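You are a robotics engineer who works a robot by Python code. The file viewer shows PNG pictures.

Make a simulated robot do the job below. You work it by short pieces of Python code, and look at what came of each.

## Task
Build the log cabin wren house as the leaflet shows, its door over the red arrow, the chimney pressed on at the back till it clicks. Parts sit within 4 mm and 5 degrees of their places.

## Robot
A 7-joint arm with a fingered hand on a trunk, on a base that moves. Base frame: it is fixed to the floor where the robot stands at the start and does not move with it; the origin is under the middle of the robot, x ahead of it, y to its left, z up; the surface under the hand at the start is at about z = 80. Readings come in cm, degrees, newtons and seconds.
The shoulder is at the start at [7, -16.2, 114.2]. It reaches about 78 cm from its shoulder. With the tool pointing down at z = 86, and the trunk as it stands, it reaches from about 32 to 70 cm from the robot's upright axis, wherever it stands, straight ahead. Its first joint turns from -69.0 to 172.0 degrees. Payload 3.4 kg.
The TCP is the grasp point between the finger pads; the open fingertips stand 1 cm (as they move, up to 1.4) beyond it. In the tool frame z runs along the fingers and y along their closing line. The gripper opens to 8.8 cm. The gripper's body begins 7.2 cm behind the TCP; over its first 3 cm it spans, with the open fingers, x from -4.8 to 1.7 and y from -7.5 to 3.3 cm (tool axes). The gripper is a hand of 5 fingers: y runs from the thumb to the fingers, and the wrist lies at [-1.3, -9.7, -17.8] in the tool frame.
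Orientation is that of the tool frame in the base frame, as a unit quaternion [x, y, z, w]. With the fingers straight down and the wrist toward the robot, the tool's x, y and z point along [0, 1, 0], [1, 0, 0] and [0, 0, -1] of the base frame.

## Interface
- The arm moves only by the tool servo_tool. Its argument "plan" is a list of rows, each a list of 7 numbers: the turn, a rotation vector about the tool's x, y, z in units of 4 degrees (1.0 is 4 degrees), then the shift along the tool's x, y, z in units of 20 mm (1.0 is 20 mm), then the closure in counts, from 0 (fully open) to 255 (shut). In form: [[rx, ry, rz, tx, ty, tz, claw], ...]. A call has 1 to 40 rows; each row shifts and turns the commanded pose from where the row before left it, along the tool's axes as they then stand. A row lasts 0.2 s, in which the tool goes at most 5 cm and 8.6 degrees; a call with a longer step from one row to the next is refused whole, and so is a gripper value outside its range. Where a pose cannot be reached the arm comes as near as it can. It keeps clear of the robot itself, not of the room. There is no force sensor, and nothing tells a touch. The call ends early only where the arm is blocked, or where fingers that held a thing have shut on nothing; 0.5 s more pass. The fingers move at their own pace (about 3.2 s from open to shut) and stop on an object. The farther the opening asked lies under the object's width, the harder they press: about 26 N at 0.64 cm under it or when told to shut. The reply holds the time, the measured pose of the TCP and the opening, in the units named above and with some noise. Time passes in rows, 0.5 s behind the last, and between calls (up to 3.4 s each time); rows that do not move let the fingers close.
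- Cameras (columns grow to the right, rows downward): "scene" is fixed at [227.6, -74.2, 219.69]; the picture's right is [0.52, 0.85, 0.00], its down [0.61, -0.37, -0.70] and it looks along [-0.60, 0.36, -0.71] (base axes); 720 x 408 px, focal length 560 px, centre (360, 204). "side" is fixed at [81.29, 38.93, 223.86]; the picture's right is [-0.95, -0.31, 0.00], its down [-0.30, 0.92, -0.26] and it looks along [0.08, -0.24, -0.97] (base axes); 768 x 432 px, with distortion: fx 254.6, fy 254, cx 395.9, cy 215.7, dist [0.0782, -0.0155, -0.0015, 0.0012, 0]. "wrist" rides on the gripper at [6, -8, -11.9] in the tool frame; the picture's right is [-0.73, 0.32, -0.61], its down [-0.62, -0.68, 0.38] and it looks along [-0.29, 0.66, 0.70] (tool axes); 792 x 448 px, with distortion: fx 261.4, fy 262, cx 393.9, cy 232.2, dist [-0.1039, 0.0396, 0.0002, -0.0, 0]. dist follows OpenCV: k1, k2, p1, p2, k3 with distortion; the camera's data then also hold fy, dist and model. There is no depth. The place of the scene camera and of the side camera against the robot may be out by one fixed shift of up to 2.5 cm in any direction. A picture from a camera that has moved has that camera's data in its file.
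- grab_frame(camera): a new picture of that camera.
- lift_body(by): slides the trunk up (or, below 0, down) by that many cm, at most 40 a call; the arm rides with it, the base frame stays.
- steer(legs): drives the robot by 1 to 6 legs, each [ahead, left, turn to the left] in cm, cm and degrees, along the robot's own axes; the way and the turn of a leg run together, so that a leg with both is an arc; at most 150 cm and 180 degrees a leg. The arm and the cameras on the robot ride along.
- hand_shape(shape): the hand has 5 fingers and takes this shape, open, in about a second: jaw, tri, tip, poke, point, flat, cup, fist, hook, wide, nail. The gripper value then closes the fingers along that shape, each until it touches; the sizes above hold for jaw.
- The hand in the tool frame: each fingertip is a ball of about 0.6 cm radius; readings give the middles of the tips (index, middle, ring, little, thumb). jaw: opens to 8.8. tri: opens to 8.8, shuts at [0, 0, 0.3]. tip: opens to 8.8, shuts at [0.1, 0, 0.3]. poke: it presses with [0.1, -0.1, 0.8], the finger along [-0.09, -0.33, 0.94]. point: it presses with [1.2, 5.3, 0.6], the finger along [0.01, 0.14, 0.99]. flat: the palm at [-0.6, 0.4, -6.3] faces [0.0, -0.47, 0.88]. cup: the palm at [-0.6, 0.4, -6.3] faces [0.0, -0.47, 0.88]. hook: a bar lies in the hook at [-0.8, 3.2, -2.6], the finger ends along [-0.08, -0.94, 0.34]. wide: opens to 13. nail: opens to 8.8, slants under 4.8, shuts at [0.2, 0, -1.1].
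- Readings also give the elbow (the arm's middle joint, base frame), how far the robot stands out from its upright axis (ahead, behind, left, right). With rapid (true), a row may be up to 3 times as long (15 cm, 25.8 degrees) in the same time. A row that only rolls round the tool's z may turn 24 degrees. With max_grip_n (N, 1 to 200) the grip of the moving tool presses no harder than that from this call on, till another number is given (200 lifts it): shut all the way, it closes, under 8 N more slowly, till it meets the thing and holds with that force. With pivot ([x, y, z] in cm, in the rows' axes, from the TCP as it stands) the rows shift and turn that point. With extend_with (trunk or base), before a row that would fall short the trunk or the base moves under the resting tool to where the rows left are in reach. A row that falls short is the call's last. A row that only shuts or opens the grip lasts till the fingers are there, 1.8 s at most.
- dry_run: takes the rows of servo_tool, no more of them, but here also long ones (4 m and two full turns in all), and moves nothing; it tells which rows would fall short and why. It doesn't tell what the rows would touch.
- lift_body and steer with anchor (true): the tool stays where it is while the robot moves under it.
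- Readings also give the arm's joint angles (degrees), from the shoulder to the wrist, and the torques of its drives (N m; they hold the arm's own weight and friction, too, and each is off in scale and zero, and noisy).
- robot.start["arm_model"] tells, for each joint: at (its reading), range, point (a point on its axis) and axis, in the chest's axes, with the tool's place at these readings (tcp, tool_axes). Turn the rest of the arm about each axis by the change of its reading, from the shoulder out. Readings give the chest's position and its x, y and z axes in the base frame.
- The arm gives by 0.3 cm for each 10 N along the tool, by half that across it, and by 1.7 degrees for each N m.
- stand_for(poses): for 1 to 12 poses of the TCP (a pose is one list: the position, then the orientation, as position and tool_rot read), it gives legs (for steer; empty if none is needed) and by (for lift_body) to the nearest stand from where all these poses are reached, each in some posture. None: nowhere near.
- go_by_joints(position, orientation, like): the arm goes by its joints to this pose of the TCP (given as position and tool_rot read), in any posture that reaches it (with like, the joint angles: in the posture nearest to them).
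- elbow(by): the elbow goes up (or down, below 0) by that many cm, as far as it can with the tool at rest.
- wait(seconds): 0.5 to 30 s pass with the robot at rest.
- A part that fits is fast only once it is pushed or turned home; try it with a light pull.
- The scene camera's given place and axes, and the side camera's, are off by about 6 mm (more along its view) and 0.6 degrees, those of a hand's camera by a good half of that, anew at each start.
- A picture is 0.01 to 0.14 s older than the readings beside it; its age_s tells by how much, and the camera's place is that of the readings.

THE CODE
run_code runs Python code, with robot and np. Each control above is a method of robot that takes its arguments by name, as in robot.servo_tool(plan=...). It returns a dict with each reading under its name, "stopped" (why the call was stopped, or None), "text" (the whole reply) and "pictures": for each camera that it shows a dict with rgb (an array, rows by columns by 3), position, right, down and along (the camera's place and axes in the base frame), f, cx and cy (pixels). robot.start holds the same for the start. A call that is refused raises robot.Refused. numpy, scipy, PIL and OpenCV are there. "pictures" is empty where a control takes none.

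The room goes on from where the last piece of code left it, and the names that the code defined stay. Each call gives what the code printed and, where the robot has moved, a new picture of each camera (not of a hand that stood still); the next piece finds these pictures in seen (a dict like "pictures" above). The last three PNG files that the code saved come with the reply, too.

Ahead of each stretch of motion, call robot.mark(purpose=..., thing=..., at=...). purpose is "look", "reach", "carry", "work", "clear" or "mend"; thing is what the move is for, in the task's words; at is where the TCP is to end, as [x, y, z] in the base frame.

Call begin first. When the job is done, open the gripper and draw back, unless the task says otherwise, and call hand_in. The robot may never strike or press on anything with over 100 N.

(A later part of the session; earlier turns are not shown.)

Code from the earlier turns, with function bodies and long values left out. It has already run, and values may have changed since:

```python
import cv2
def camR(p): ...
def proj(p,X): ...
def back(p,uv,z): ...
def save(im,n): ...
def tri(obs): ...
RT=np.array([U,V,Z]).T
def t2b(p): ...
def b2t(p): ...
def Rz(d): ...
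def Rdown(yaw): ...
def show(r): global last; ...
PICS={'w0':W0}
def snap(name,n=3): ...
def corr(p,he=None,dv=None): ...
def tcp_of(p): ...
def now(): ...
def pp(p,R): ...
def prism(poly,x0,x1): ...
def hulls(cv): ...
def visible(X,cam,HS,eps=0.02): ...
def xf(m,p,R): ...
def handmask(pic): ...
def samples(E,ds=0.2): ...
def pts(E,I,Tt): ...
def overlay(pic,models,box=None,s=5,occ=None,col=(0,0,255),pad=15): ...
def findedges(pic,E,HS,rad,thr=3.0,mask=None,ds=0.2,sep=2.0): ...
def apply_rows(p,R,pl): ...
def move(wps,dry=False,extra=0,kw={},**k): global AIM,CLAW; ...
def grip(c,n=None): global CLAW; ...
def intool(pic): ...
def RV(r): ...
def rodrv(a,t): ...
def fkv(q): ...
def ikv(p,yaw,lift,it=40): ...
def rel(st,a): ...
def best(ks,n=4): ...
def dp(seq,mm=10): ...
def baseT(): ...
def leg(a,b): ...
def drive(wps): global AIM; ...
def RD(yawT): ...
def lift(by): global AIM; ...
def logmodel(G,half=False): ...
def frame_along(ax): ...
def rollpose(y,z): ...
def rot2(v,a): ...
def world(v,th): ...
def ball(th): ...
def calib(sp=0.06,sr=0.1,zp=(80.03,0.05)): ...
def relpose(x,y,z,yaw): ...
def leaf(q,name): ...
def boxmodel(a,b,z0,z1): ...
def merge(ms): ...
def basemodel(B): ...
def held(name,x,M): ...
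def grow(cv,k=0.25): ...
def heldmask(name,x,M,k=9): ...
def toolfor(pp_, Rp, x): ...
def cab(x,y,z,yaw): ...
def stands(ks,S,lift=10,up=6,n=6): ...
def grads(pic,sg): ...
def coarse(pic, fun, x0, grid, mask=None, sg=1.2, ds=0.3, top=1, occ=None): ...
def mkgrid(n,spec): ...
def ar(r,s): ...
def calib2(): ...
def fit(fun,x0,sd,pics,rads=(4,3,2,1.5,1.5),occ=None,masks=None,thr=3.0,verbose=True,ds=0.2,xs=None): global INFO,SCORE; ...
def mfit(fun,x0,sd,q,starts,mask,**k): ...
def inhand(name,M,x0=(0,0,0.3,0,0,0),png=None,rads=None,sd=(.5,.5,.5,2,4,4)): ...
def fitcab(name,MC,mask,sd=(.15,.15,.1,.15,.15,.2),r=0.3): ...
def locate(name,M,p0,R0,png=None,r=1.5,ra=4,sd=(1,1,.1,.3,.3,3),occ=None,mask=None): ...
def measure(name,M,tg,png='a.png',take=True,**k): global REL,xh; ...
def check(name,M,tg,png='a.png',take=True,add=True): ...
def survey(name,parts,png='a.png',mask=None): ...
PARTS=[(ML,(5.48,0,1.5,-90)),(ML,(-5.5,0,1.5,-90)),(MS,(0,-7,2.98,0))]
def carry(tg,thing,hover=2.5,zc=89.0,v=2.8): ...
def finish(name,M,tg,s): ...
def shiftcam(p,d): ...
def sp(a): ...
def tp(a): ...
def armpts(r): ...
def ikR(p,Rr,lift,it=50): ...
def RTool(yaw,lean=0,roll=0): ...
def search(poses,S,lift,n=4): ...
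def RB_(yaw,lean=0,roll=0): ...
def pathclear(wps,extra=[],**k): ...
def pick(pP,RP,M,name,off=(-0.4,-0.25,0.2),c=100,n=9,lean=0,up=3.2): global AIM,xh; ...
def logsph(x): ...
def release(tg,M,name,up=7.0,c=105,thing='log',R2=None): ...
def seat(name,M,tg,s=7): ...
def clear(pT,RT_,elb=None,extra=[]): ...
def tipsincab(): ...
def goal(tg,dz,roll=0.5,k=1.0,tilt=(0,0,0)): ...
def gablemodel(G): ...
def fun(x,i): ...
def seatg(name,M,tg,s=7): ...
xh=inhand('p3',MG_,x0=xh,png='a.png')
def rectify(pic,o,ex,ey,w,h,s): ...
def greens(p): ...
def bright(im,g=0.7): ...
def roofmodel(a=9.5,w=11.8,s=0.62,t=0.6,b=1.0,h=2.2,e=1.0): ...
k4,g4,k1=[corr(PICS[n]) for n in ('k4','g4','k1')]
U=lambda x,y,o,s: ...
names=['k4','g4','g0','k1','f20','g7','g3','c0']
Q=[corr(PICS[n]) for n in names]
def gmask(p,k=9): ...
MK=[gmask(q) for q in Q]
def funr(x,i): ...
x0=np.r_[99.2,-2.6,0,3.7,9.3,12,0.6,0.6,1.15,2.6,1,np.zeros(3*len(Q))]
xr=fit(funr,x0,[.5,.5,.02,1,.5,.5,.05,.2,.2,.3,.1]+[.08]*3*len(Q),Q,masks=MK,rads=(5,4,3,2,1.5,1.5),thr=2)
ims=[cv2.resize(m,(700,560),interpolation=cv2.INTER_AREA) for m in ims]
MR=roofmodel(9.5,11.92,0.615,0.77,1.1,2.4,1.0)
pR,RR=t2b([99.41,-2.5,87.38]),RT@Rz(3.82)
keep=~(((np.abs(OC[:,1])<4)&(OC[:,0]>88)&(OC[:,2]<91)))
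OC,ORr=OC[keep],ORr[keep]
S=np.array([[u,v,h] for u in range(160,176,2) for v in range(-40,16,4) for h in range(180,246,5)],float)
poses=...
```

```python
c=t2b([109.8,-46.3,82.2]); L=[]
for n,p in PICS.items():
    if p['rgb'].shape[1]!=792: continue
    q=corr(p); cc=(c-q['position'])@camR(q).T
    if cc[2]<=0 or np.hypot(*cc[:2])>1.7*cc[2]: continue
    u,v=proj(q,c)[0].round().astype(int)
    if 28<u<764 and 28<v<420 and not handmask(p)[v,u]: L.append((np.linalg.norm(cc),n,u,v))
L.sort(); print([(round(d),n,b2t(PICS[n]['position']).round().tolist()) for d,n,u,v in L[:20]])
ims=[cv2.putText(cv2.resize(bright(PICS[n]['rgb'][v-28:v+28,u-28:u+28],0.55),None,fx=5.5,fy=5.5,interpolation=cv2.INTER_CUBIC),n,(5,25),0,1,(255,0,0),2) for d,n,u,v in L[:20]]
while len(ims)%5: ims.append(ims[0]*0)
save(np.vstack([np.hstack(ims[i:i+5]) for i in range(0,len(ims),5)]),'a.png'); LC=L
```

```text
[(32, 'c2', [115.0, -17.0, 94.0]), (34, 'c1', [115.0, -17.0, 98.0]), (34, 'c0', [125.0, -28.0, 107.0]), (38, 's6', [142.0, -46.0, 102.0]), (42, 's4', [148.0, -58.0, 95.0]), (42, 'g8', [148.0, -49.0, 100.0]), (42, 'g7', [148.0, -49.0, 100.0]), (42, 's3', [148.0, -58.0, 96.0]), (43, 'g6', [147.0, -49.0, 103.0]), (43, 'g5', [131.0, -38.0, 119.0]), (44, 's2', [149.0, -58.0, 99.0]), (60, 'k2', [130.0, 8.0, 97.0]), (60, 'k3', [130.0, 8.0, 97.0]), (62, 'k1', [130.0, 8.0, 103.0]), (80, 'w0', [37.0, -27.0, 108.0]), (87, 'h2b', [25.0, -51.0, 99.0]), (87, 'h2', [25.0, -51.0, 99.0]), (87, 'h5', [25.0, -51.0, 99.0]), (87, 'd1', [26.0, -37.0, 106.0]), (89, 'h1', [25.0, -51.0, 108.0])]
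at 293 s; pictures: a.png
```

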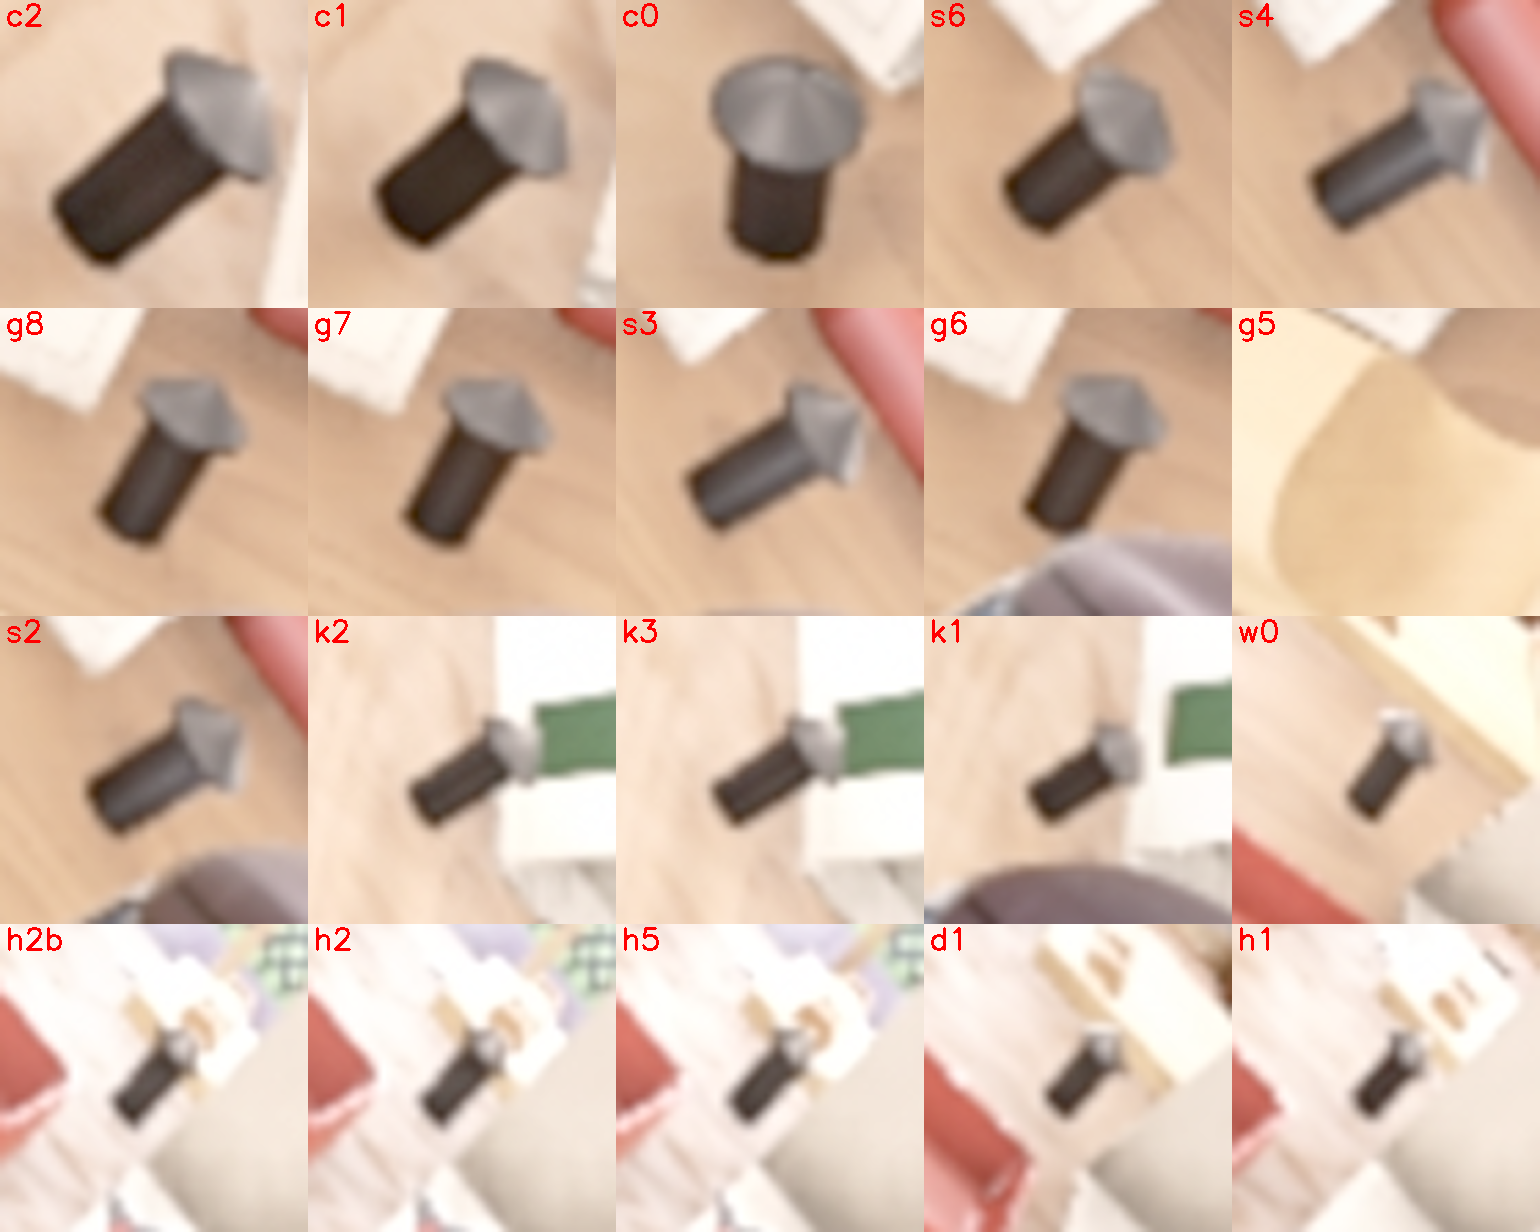

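```python
def revolve(segs,p,R,cam,n=20):
    # segs: (r0,z0,r1,z1); rings and silhouette lines for a camera at cam
    c=R.T@(cam-p); a0=np.arctan2(c[1],c[0]); d=np.hypot(*c[:2]); A=a0+np.linspace(0,2*np.pi,n+1); E=[]; cv=[]
    ring=lambda r,z: np.c_[r*np.cos(A),r*np.sin(A),np.full(n+1,z)]
    for r0,z0,r1,z1 in segs:
        a,b=ring(r0,z0),ring(r1,z1); E+=[np.stack([a[:-1],a[1:]],1),np.stack([b[:-1],b[1:]],1)]; cv.append(np.r_[a[:-1],b[:-1]])
        rc=r0+(r1-r0)*(c[2]-z0)/(z1-z0); t=np.arccos(np.clip(rc/d,-1,1)); k=1 if abs(rc/d)<1 else 0.3
        E.append(np.array([[[k*r0*np.cos(a0+g*t),k*r0*np.sin(a0+g*t),z0+(1-k)*.1],[k*r1*np.cos(a0+g*t),k*r1*np.sin(a0+g*t),z0+(z1-z0)*k]] for g in (-1,1)]))
    return xf((np.concatenate(E),cv),p,R)
names=['c2','c1','c0','s6','s4','g8','s3','g6','s2']; Q=[corr(PICS[n]) for n in names]
def func(x,i): return revolve([(x[2],0,x[2],x[3]),(x[4],x[3],x[6],x[3]+x[5])],t2b(np.r_[x[:2],80.05]+x[7+3*i:10+3*i]),np.eye(3),Q[i]['position'])
x0=np.r_[109.8,-46.3,1.0,4.0,1.6,1.2,0.15,np.zeros(27)]
st=coarse(Q[2],lambda x,i:func(x,2),x0,mkgrid(len(x0),{0:ar(.8,.1),1:ar(.8,.1)}),top=1,ds=0.1)[0][0]
xc=fit(func,st,[.5,.5,.2,.5,.3,.3,.1]+[.1]*27,Q,rads=(3,2,2,1.5,1.5),ds=0.1)
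ims=[cv2.resize(overlay(Q[i],[func(xc,i)],pad=8),(400,400),interpolation=cv2.INTER_AREA) for i in range(6)]
save(np.vstack([np.hstack(ims[:3]),np.hstack(ims[3:])]),'a.png')
Q=[corr(PICS[n]) for n in ('k4','g4','g0')]
def funp(x,i): return revolve([(x[2],0,x[2],x[3])],t2b(np.r_[xr[:2],80.03+xr[2]+xr[5]*xr[6]]+xr[11+3*i:14+3*i])+RR@[x[0],x[1],2.4],np.eye(3),Q[i]['position'],12)
xp=fit(funp,[-5.5,0,.4,1.4],[.3,.1,.1,.4],Q,rads=(2,2,1.5,1.5),ds=0.08)
save(np.hstack([cv2.resize(overlay(Q[i],[funp(xp,i)],pad=6),(400,400),interpolation=cv2.INTER_AREA) for i in range(3)]),'b.png')
```

```text
fit [109.62, -46.15, 1.04, 3.72, 1.62, 1.05, 0.18, -0.01, 0.0, 0.0, 0.08, -0.05, 0.06, 0.1, 0.06, -0.07, -0.02, -0.05, 0.03, -0.0, 0.05, 0.06, -0.02, 0.04, -0.02, -0.05, -0.11, 0.02, -0.07, 0.02, 0.15, -0.03, 0.03, 0.06] sd [0.05, 0.04, 0.01, 0.02, 0.01, 0.03, 0.04, 0.05, 0.08, 0.04, 0.05, 0.08, 0.05, 0.06, 0.06, 0.07, 0.08, 0.04, 0.06, 0.09, 0.05, 0.04, 0.09, 0.04, 0.05, 0.09, 0.05, 0.04, 0.09, 0.04, 0.05, 0.09, 0.05, 0.05] n [204, 203, 186, 195, 200, 202, 200, 146, 178] rms 0.26 score 378
fit [-5.57, -0.02, 0.43, 1.35] sd [0.03, 0.03, 0.02, 0.04] n [61, 58, 58] rms 0.26 score 36
at 293 s; pictures: a.png, b.png
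```

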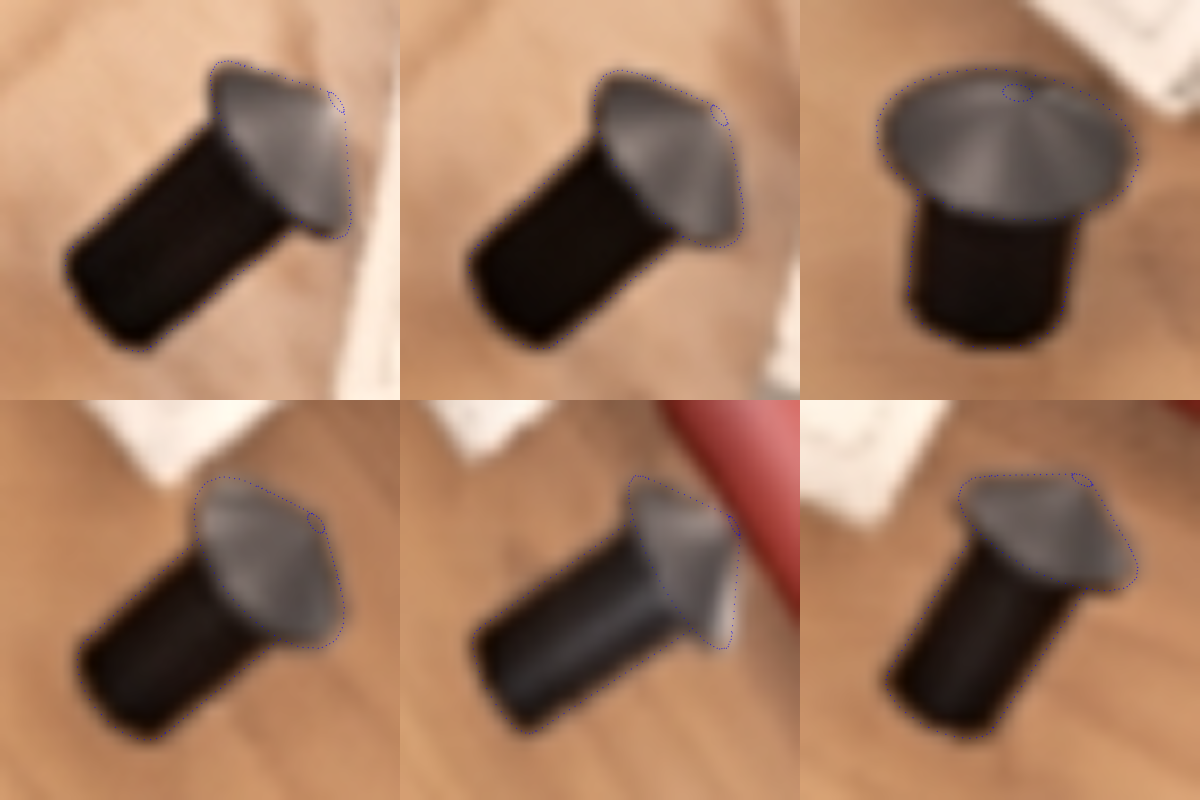

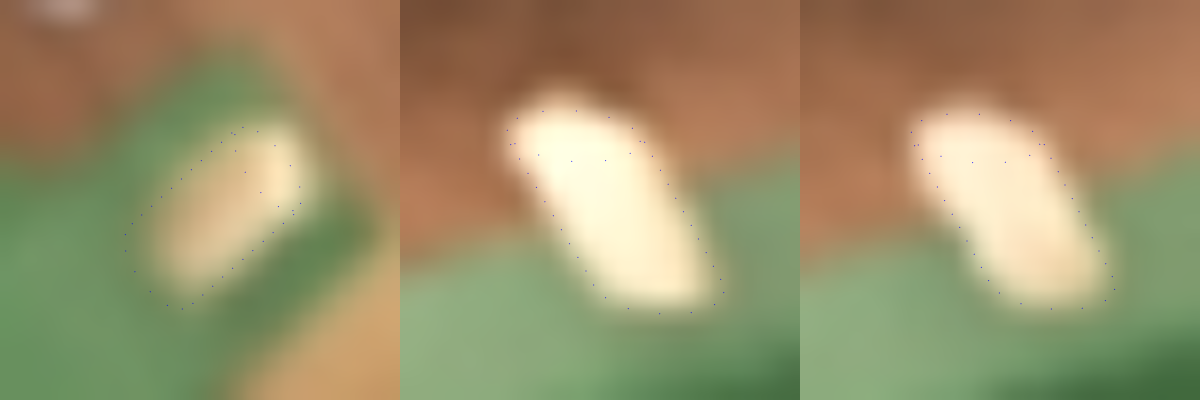

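```python
S=np.array([[u,v,h] for u in range(160,170,2) for v in range(-40,12,4) for h in range(190,246,5)],float)
rp=[((100,-2.8,88.6),RTool(274)),((101,-3.5,97),RTool(274))]
rq=[((135,-52.3,106),RTool(274)),((135,-52.3,96.8),RTool(274))]
for y in (240,274):
    print('all',y); search(rp+rq+[((109.6,-46.2,82.5),RTool(y)),((129,-52.2,104),RTool(y))],S,10,3)
print('roof pick only'); search(rp+[((104,-4,106),RTool(274))],S,10,5)
S2=np.array([[u,v,h] for u in range(160,190,3) for v in range(-70,-10,4) for h in range(190,246,5)],float)
for y in (240,274):
    print('place+chimney',y); search(rq+[((109.6,-46.2,82.5),RTool(y)),((129,-52.2,104),RTool(y))],S2,10,4)
```

```text
all 240
  lift 10 [162.  -8. 215.] [14. 12. 17. 19. 18. 12.] clear [np.float64(11.8), np.float64(15.9), np.float64(41.7), np.float64(35.1), np.float64(31.8), np.float64(43.7)]
  lift 10 [160.  -8. 210.] [15. 13. 15. 15. 16. 12.] clear [np.float64(11.5), np.float64(15.5), np.float64(42.0), np.float64(35.3), np.float64(31.8), np.float64(43.7)]
  lift 10 [166.  -4. 235.] [16. 22. 15. 19. 19. 12.] clear [np.float64(12.3), np.float64(17.0), np.float64(41.1), np.float64(35.0), np.float64(33.0), np.float64(43.4)]
all 274
  lift 10 [160. -12. 220.] [20. 21. 15. 15. 34. 16.] clear [np.float64(12.1), np.float64(16.7), np.float64(44.0), np.float64(36.2), np.float64(29.3), np.float64(40.0)]
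  lift 10 [160.  -8. 225.] [27. 27. 15. 16. 26. 16.] clear [np.float64(12.0), np.float64(16.5), np.float64(43.4), np.float64(35.8), np.float64(30.3), np.float64(39.7)]
  lift 10 [160. -12. 215.] [16. 15. 16. 16. 25. 17.] clear [np.float64(12.0), np.float64(16.3), np.float64(43.4), np.float64(35.7), np.float64(30.7), np.float64(39.6)]
roof pick only
  lift 10 [160.   8. 240.] [30. 38. 27.] clear [np.float64(6.4), np.float64(11.1), np.float64(17.3)]
  lift 10 [160.   4. 235.] [35. 35. 25.] clear [np.float64(6.5), np.float64(11.3), np.float64(17.5)]
  lift 10 [162.   8. 240.] [34. 34. 24.] clear [np.float64(6.6), np.float64(11.3), np.float64(17.5)]
  lift 10 [160.   8. 235.] [37. 33. 24.] clear [np.float64(6.3), np.float64(10.9), np.float64(17.1)]
  lift 10 [160.   0. 230.] [34. 32. 23.] clear [np.float64(6.7), np.float64(11.4), np.float64(17.7)]
place+chimney 240
  lift 10 [181. -34. 235.] [23. 26. 21. 24.] clear [np.float64(43.7), np.float64(42.3), np.float64(42.4), np.float64(43.9)]
  lift 10 [181. -38. 230.] [22. 25. 20. 23.] clear [np.float64(43.9), np.float64(42.3), np.float64(43.0), np.float64(44.1)]
  lift 10 [181. -42. 230.] [19. 23. 22. 20.] clear [np.float64(46.5), np.float64(45.5), np.float64(43.5), np.float64(46.0)]
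  lift 10 [178. -30. 235.] [20. 24. 30. 19.] clear [np.float64(41.7), np.float64(39.5), np.float64(39.3), np.float64(42.5)]
place+chimney 274
  lift 10 [172. -18. 245.] [17. 26. 25. 23.] clear [np.float64(41.5), np.float64(37.9), np.float64(36.3), np.float64(40.2)]
  lift 10 [166. -34. 195.] [17. 17. 22. 17.] clear [np.float64(41.1), np.float64(34.0), np.float64(36.3), np.float64(38.3)]
  lift 10 [163. -22. 200.] [17. 16. 17. 17.] clear [np.float64(42.3), np.float64(34.7), np.float64(34.6), np.float64(38.8)]
  lift 10 [172. -22. 240.] [16. 22. 29. 22.] clear [np.float64(41.3), np.float64(37.4), np.float64(35.9), np.float64(39.8)]
at 293 s; pictures: none, as the robot has not moved
```

```python
st=np.array([[161.5,-7,227.]])
search(rp+rq+[((109.6,-46.2,82.5),RTool(260)),((129,-52.2,104),RTool(260))],st,10,1)
pr,yr=rel(st,(101,-3.2,99.5,274)); p1,R1=relpose(*pr[0],yr[0]); print(b2t(p1),yr)
a=baseT(); l=leg(a,st[0]); print(l)
q,m,e=ikR(pr,Rdown(yr[0])[None],10); print(q,e)
pos=np.r_[a[:2],0]; h=a[2]
for k in range(20):
    pos=pos+Rz(h+l[2]/40)@[l[0]/20,l[1]/20,0]; h+=l[2]/20
    if k%2: P=pos+Rz(h)@pr[0]; E_=pos+Rz(h)@e[0]; print(pos[:2].round(1),round(h),P.round(1),E_.round(),clear(P,Rdown(yr[0]+h),E_).min().round(1))
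move([(p1,R1,110)],dry=True)
```

```text
lift 10 [161.5  -7.  227. ] [25. 26. 15. 17. 30. 14.] clear [np.float64(12.0), np.float64(16.6), np.float64(42.6), np.float64(35.4), np.float64(29.8), np.float64(40.9)]
[131.54 -47.73  99.5 ] [47.]
[-24.393077499930857, -79.16460572398081, 36.5]
[[ 48.3   92.26 -64.5   81.42 130.97 -58.46 -73.44]] [[  8.64 -47.15 124.18]]
[178.6 -78.5] -166 [129.8 -42.5  99.5] [159. -35. 124.] 50.5
[178.8 -70.2] -162 [127.8 -37.4  99.5] [156. -28. 124.] 45.9
[178.4 -62. ] -159 [125.5 -32.4  99.5] [153. -21. 124.] 41.2
[177.5 -53.7] -155 [122.8 -27.6  99.5] [150. -15. 124.] 36.9
[176.1 -45.6] -151 [119.8 -23.   99.5] [146.  -8. 124.] 33.0
[174.2 -37.5] -148 [116.6 -18.6  99.5] [142.  -2. 124.] 29.9
[171.8 -29.6] -144 [113.1 -14.4  99.5] [137.   3. 124.] 27.7
[168.8 -21.8] -140 [109.3 -10.4  99.5] [132.   9. 124.] 26.6
[165.4 -14.3] -137 [105.3  -6.7  99.5] [127.  14. 124.] 24.6
[161.5  -7. ] -133 [101.   -3.2  99.5] [121.  19. 124.] 17.7
9 every row is in reach
fingertips at the last pose, as now bent (base frame): [[139.9, 5.1, 98.9], [138.4, 5.2, 98.9], [137.2, 5.4, 99.3], [135.9, 5.5, 100.3], [140.5, 11.7, 99.1]]
at 293 s; pictures: scene, wrist, side
```

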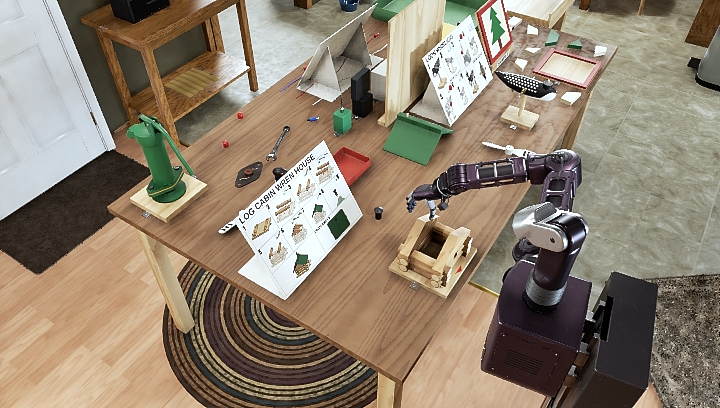

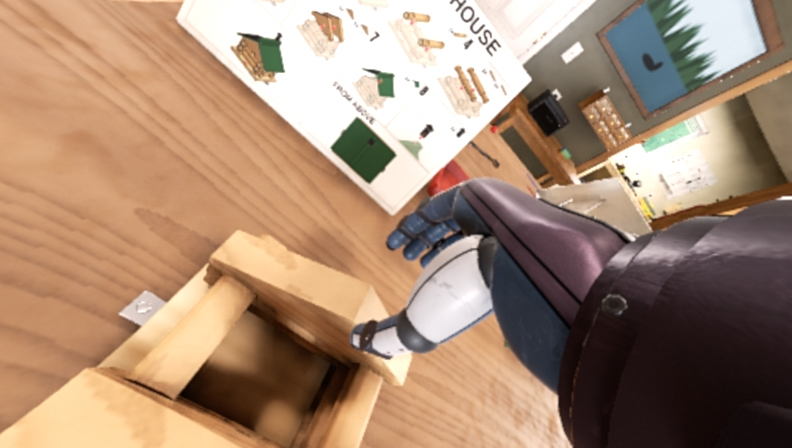

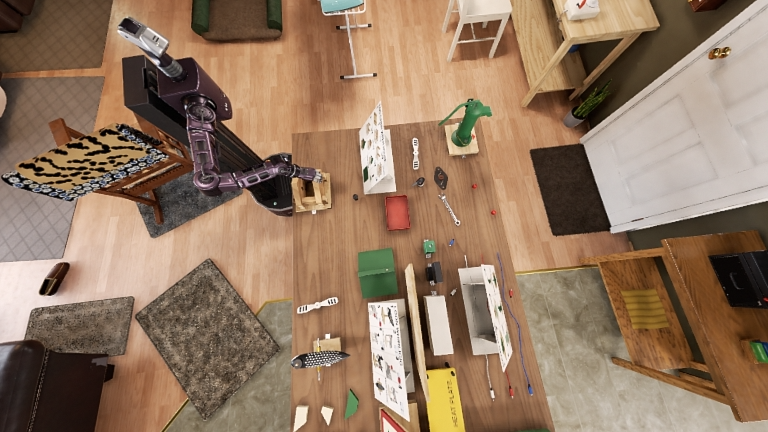

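```python
robot.mark(purpose='reach',thing='roof',at=(pR+[0,0,1.3]).tolist())
move([(p1,R1,105)],w=7)
snap('r0',4); survey('r0',PARTS,png='a.png')
drive([st[0]]); AIM=now()
snap('r1',4); pR1,RR1=locate('r1',MR,pR,RR,png='b.png',r=1.0,ra=2); print(b2t(np.array(last['elbow'])))
```

```text
t 295.7 stop None | p [140.02   8.31  99.42] T [131.8  -47.98  99.42] yaw -99.18 zax [0.002, -0.004, -1.0] w 5.41
   q [59.2, 93.3, -75.1, 83.9, 130.0, -57.8, -72.0] base [197.74, -8.98, -146.1] chest [197.45, -8.66, 123.85]
   err T [ 0.1  -0.19 -0.12] [-0.14 -0.   -0.08] 9 rows
[[-0.12 -0.02  0.16 -0.03  0.07 -0.07]
 [ 0.   -0.   -0.    0.    0.   -0.  ]
 [ 0.04 -0.1  -0.13 -0.1   1.21 -0.2 ]
 [-0.03  0.04  0.   -0.18  0.13  0.19]
 [ 0.   -0.    0.   -0.    0.    0.  ]
 [ 0.05 -0.06 -0.17 -0.4   0.51 -1.01]
 [ 0.   -0.    0.    0.    0.   -0.  ]
 [-0.05 -0.06 -0.12 -1.01  0.23  0.02]
 [ 0.02 -0.03 -0.23 -0.01  0.23 -0.13]
 [ 0.03  0.02  0.02 -0.35 -0.04 -0.01]
 [ 0.01 -0.03 -0.01 -0.14  0.51 -0.1 ]]
[[-24.39 -79.16  36.5 ]]
t 300.5 stop None | p [95.87 38.06 99.35] T [103.1   -3.14  99.35] yaw -63.76 zax [0.002, 0.0, -1.0] w 5.38
   q [59.2, 93.4, -75.0, 84.2, 129.7, -57.7, -71.6] base [152.53, 57.59, -110.7] chest [152.34, 57.64, 123.93]
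   baseT [ 162.86   -7.72 -134.1 ] aim err [ 0.51 -0.34 -0.12] [-0.21 -0.19  0.09]
fit [0.17, -0.06, 0.04, -0.33, -0.05, -0.09] sd [0.01, 0.01, 0.02, 0.05, 0.11, 0.05] n [639] rms 0.27 score 268 of [264, 262, 263, 264, 268]
   at T [99.59 -2.55 87.42] ypr [ 3.73 -0.05 -0.33]
[123.38  19.12 124.03]
at 301 s; pictures: scene, wrist, side, a.png, b.png
```

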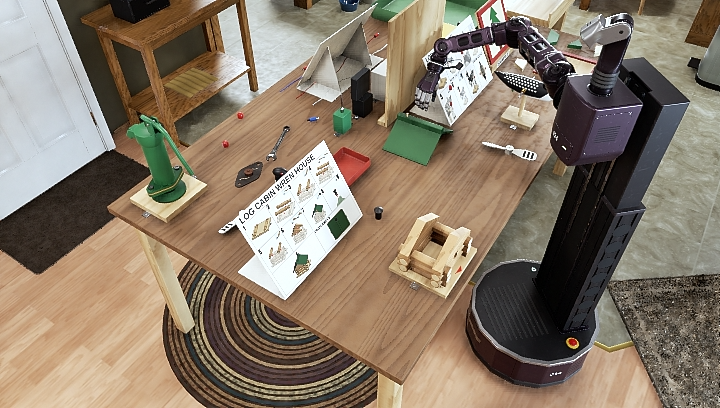

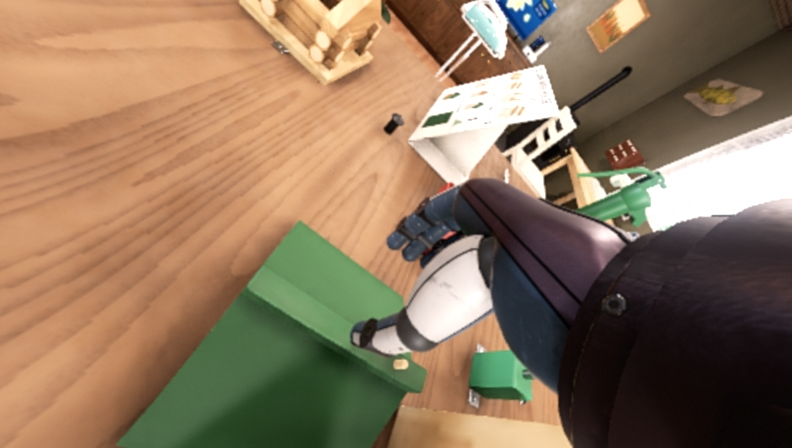

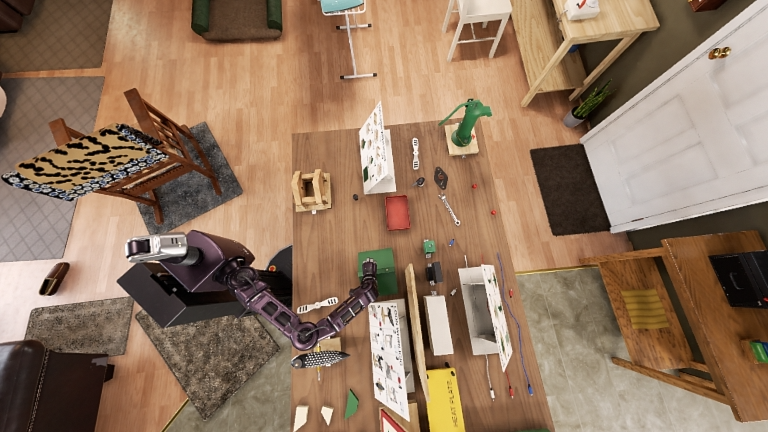

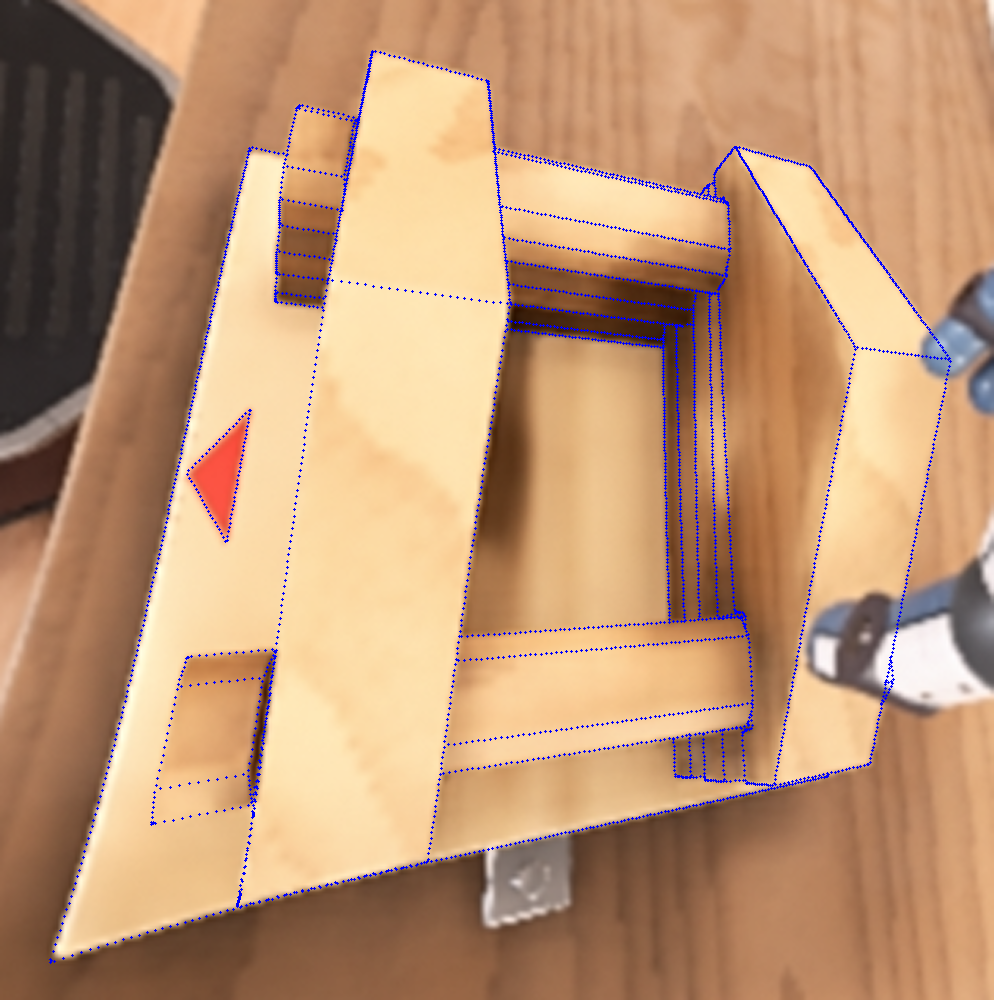

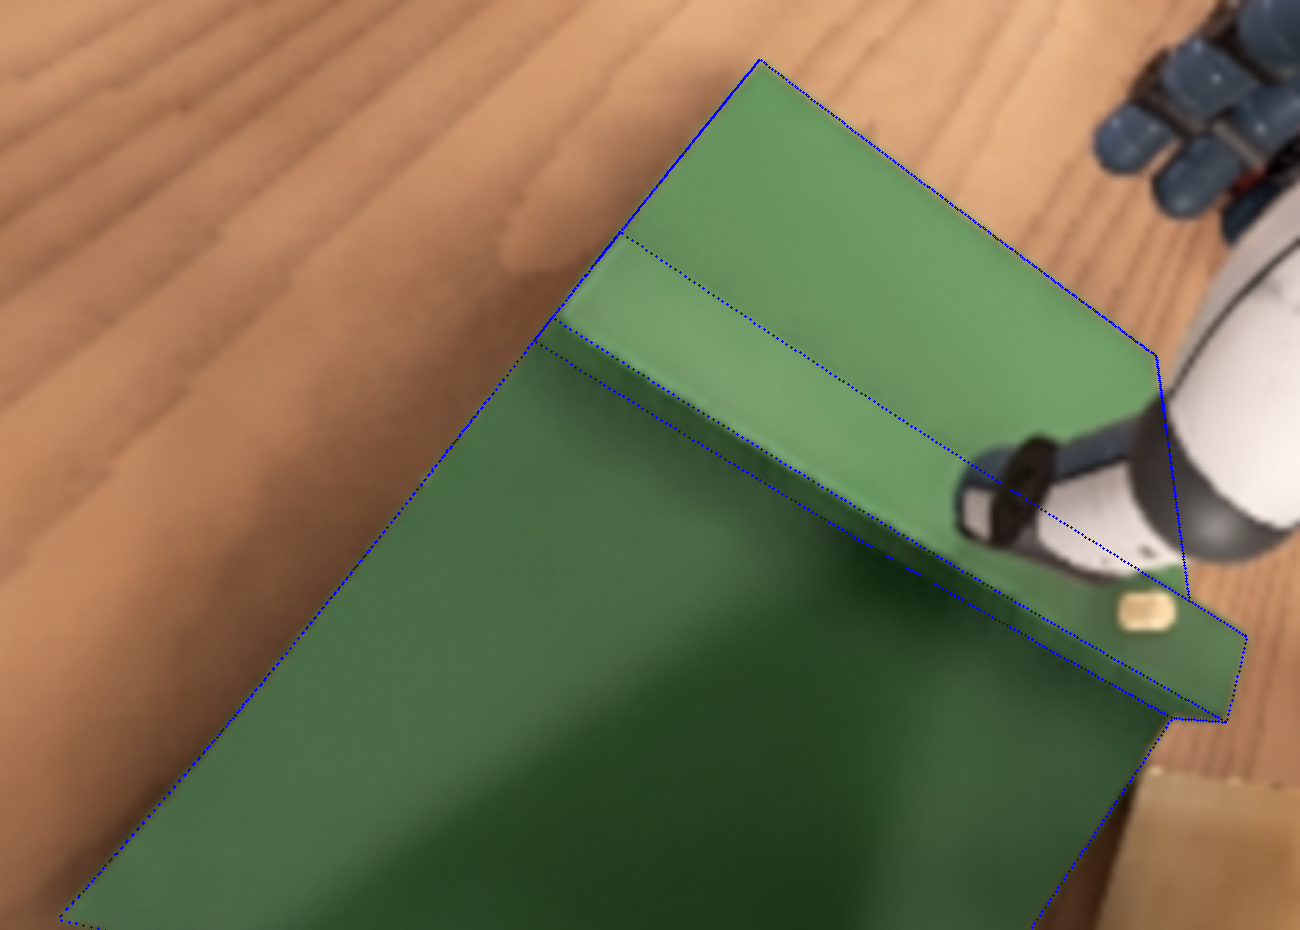

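```python
pick(pR1,RR1@Rz(2.0),MR,'r2',off=(-0.3,-0.3,1.25),c=120,up=4.5,n=15)
snap('r3',3); xh=inhand('r3',MR,x0=xh,png='a.png'); print(b2t(np.array(last['elbow'])),last['fingertips'],last['joint torques'])
```

```text
t 302.6 stop None | p [92.86 37.12 88.64] T [99.96 -2.81 88.64] yaw -61.15 zax [-0.001, 0.004, -1.0] w 4.63
   q [49.1, 78.1, -77.7, 59.8, 140.0, -56.5, -93.1] base [152.57, 57.56, -110.7] chest [152.53, 57.56, 124.01]
   err T [-0.11 -0.1  -0.1 ] [ 0.16 -0.04 -0.32] 8 rows
fit [-0.29, -0.27, 1.19, -0.07, -0.17, 1.93] sd [0.01, 0.01, 0.01, 0.05, 0.09, 0.07] n [318] rms 0.33 score 163 of [154, 154, 163, 154, 154]
t 304.5 stop None | p [92.84 37.11 88.65] T [99.94 -2.81 88.65] yaw -60.93 zax [-0.002, 0.006, -1.0] w 1.59
   q [49.2, 78.1, -77.7, 59.8, 139.9, -56.6, -93.1] base [152.57, 57.56, -110.7] chest [152.52, 57.54, 124.01]
   tips [[0.52, 1.2, 0.42], [-0.97, 1.22, 0.25]] [0.01, -1.85, 0.27]
fit [-0.27, -0.38, 1.2, -0.15, -0.18, 2.16] sd [0.01, 0.01, 0.01, 0.05, 0.09, 0.07] n [319] rms 0.32 score 170 of [170, 170, 161, 162, 170]
[120.47  13.7  118.62] [[0.52, 1.2, 0.42], [-0.97, 1.22, 0.25], [-2.23, 1.11, 0.07], [-3.59, 1.13, -1.01], [0.01, -1.85, 0.27]] [6.4, 7.53, 3.92, -0.24, 0.34, -0.12, 0.12]
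at 304 s; pictures: scene, wrist, side, a.png
```

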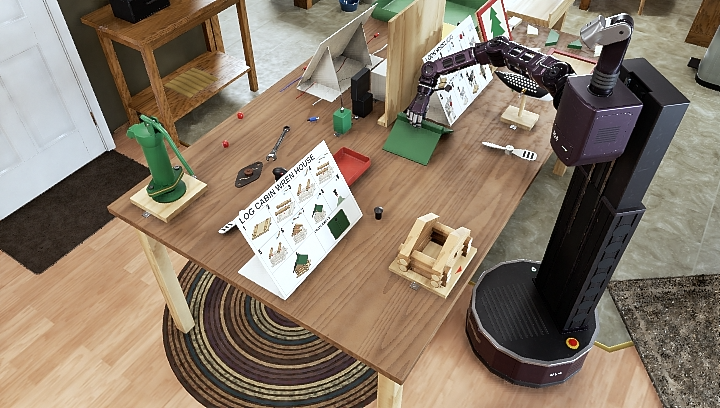

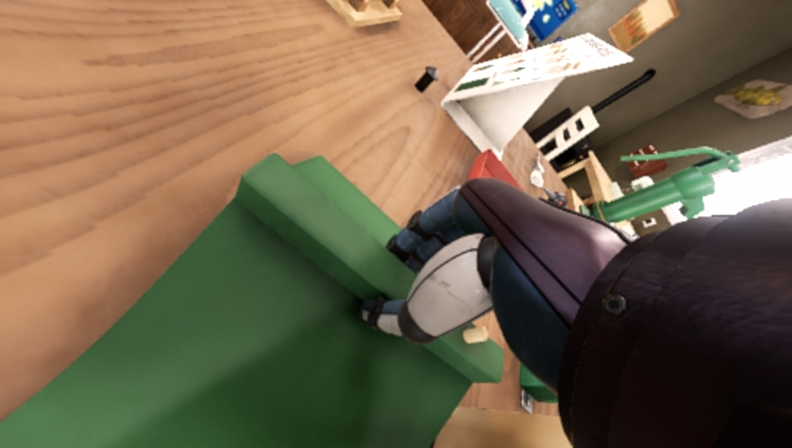

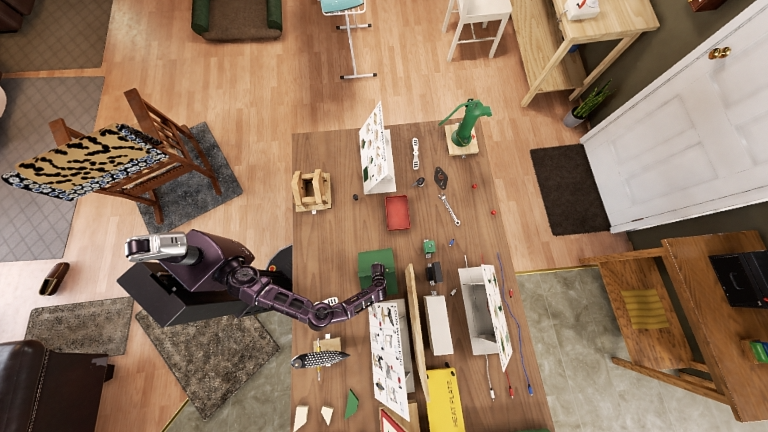

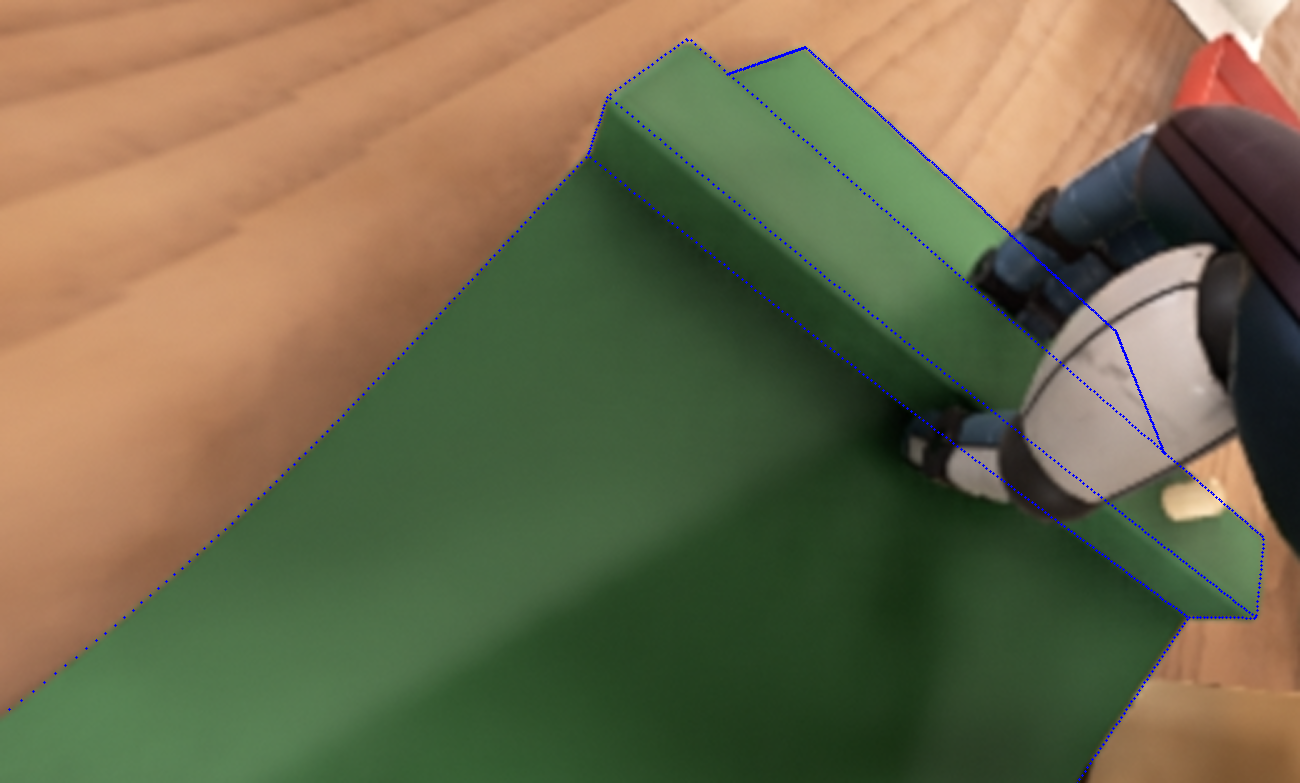

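```python
tg=(0,0,13.93,0)
pt,Rt=toolfor(*cab(*tg),xh); print(b2t(pt))
robot.mark(purpose='carry',thing='roof',at=pt.tolist())
p,R=AIM
move([(p+[0,0,1.2],R,255,0.8),(p+t2b([0.8,-1.2,3.5]),R,255)],v=1.5,blend=1)
snap('r4',3); xh=inhand('r4',MR,x0=xh,png='a.png'); print(last['fingertips'],last['joint torques'])
move([(t2b([112,-14,102]),R,255),(t2b([127,-30,107]),Rt,255),(pt+t2b([0,3,10]),Rt,255),(pt+[0,0,6],Rt,255),(pt,Rt,255)],v=2.8,dry=True)
```

```text
[134.81 -52.37  96.76]
t 305.9 stop None | p [94.12 36.38 92.18] T [100.83  -3.99  92.18] yaw -61.15 zax [-0.003, 0.003, -1.0] w 1.53
   q [52.5, 82.7, -76.3, 69.2, 134.7, -56.0, -84.6] base [152.57, 57.56, -110.7] chest [152.49, 57.55, 124.0]
   err T [-0.11  0.04 -0.1 ] [ 0.28  0.08 -0.31] 5 rows
fit [-0.26, -0.35, 1.22, -0.6, -0.96, 4.98] sd [0.01, 0.01, 0.01, 0.04, 0.1, 0.07] n [335] rms 0.32 score 180 of [175, 180, 174, 180, 175]
[[0.52, 1.2, 0.42], [-0.97, 1.22, 0.25], [-2.34, 1.09, 0.0], [-3.55, 0.98, -0.94], [0.05, -1.93, 0.25]] [6.63, 7.44, 5.65, -0.27, 0.62, -0.1, 0.0]
27 every row is in reach
fingertips at the last pose, as now bent (base frame): [[145.6, 4.7, 96.2], [144.2, 4.0, 96.3], [143.0, 3.5, 96.6], [141.8, 3.0, 97.6], [143.8, 7.3, 96.3]]
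at 306 s; pictures: scene, wrist, side, a.png
```

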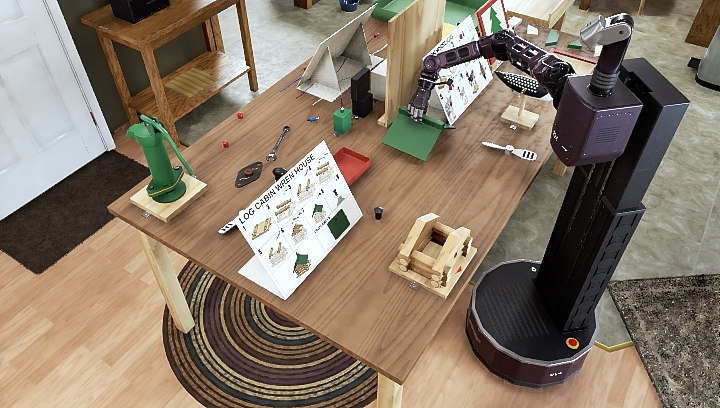

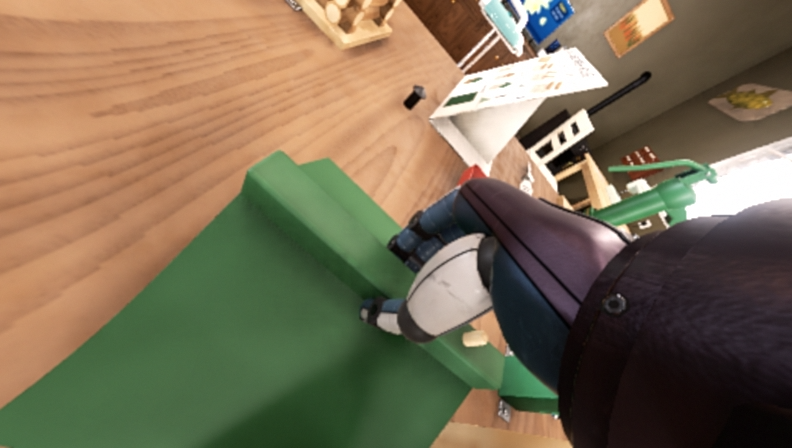

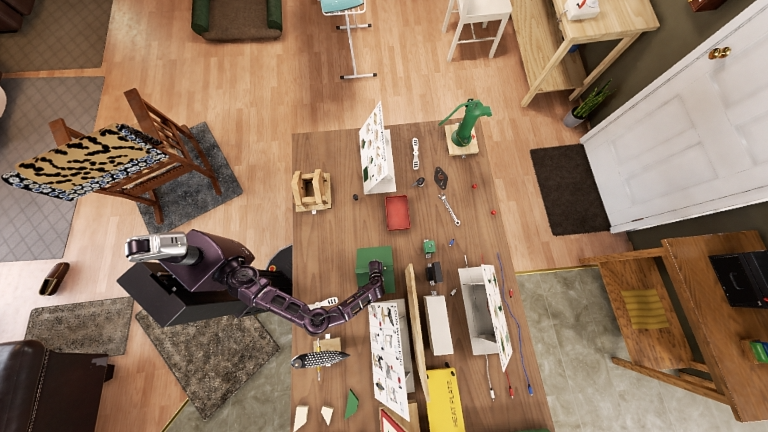

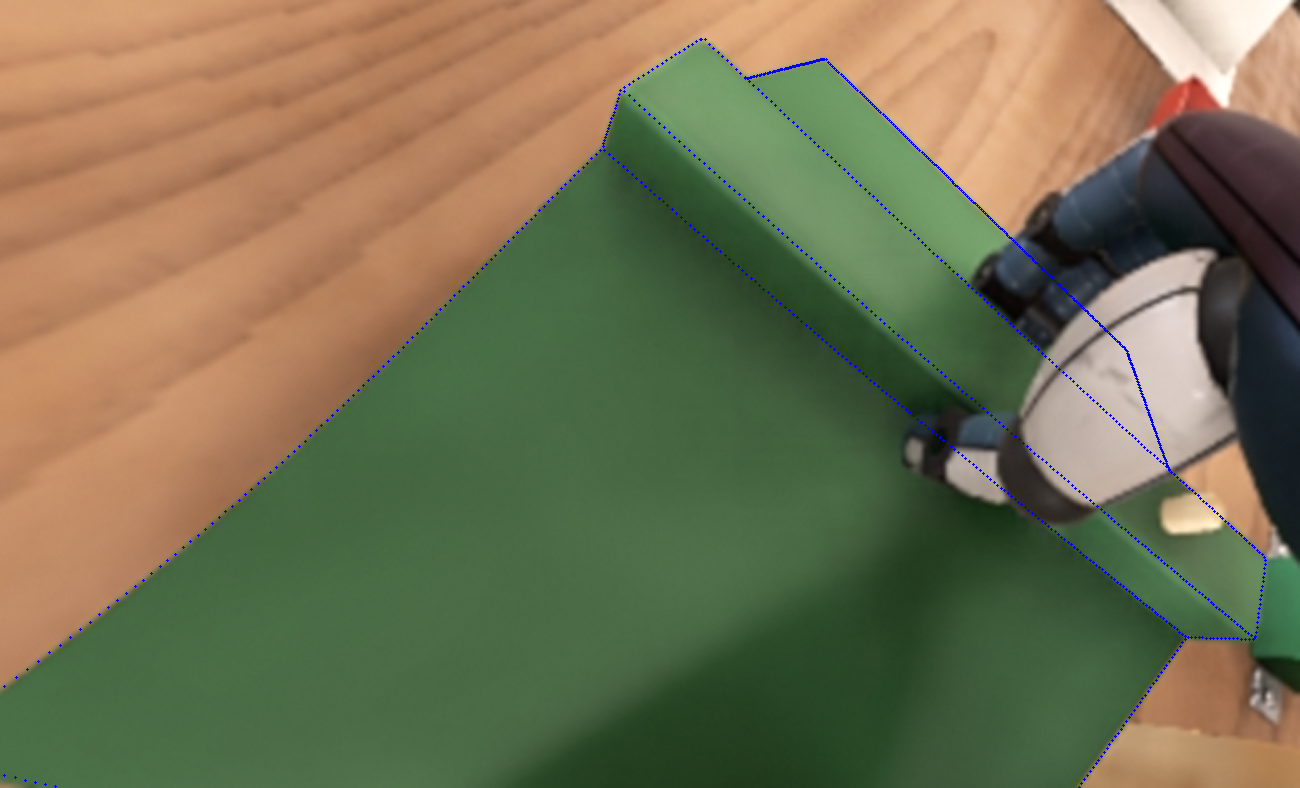

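```python
pt,Rt=toolfor(*cab(*tg),np.r_[xh[:3],0,0,xh[5]])
p,R=AIM
move([(t2b([112,-14,102]),R,255),(t2b([130,-33,107]),Rt,255)],v=2.8)
off,ang=measure('r5',MR,tg)
```

```text
t 310.4 stop None | p [132.66  21.24 106.76] T [130.18 -33.19 106.76] yaw -60.23 zax [0.003, 0.003, -1.0] w 1.46
   q [74.5, 51.5, -69.8, 131.9, 70.5, -69.6, 29.5] base [152.57, 57.56, -110.7] chest [152.49, 57.62, 124.0]
   err T [ 0.07 -0.03 -0.09] [ 0.03 -0.13 -0.29] 17 rows
fit [-0.3, -0.37, 1.21, -0.99, -0.71, 4.91] sd [0.01, 0.01, 0.01, 0.04, 0.08, 0.06] n [350] rms 0.36 score 171 of [171, 171, 163, 163, 170]
fit [-0.04, -0.01, 0.17, -0.09, -0.04, 0.01] sd [0.03, 0.06, 0.05, 0.13, 0.12, 0.14] n [365] rms 0.32 score 92 of [92, 92, 92]
PART off [-4.17 19.42  9.99] ang [-0.9   0.58 -0.23] | by readings [-4.24 19.44 10.13]
at 310 s; pictures: scene, wrist, side, a.png
```

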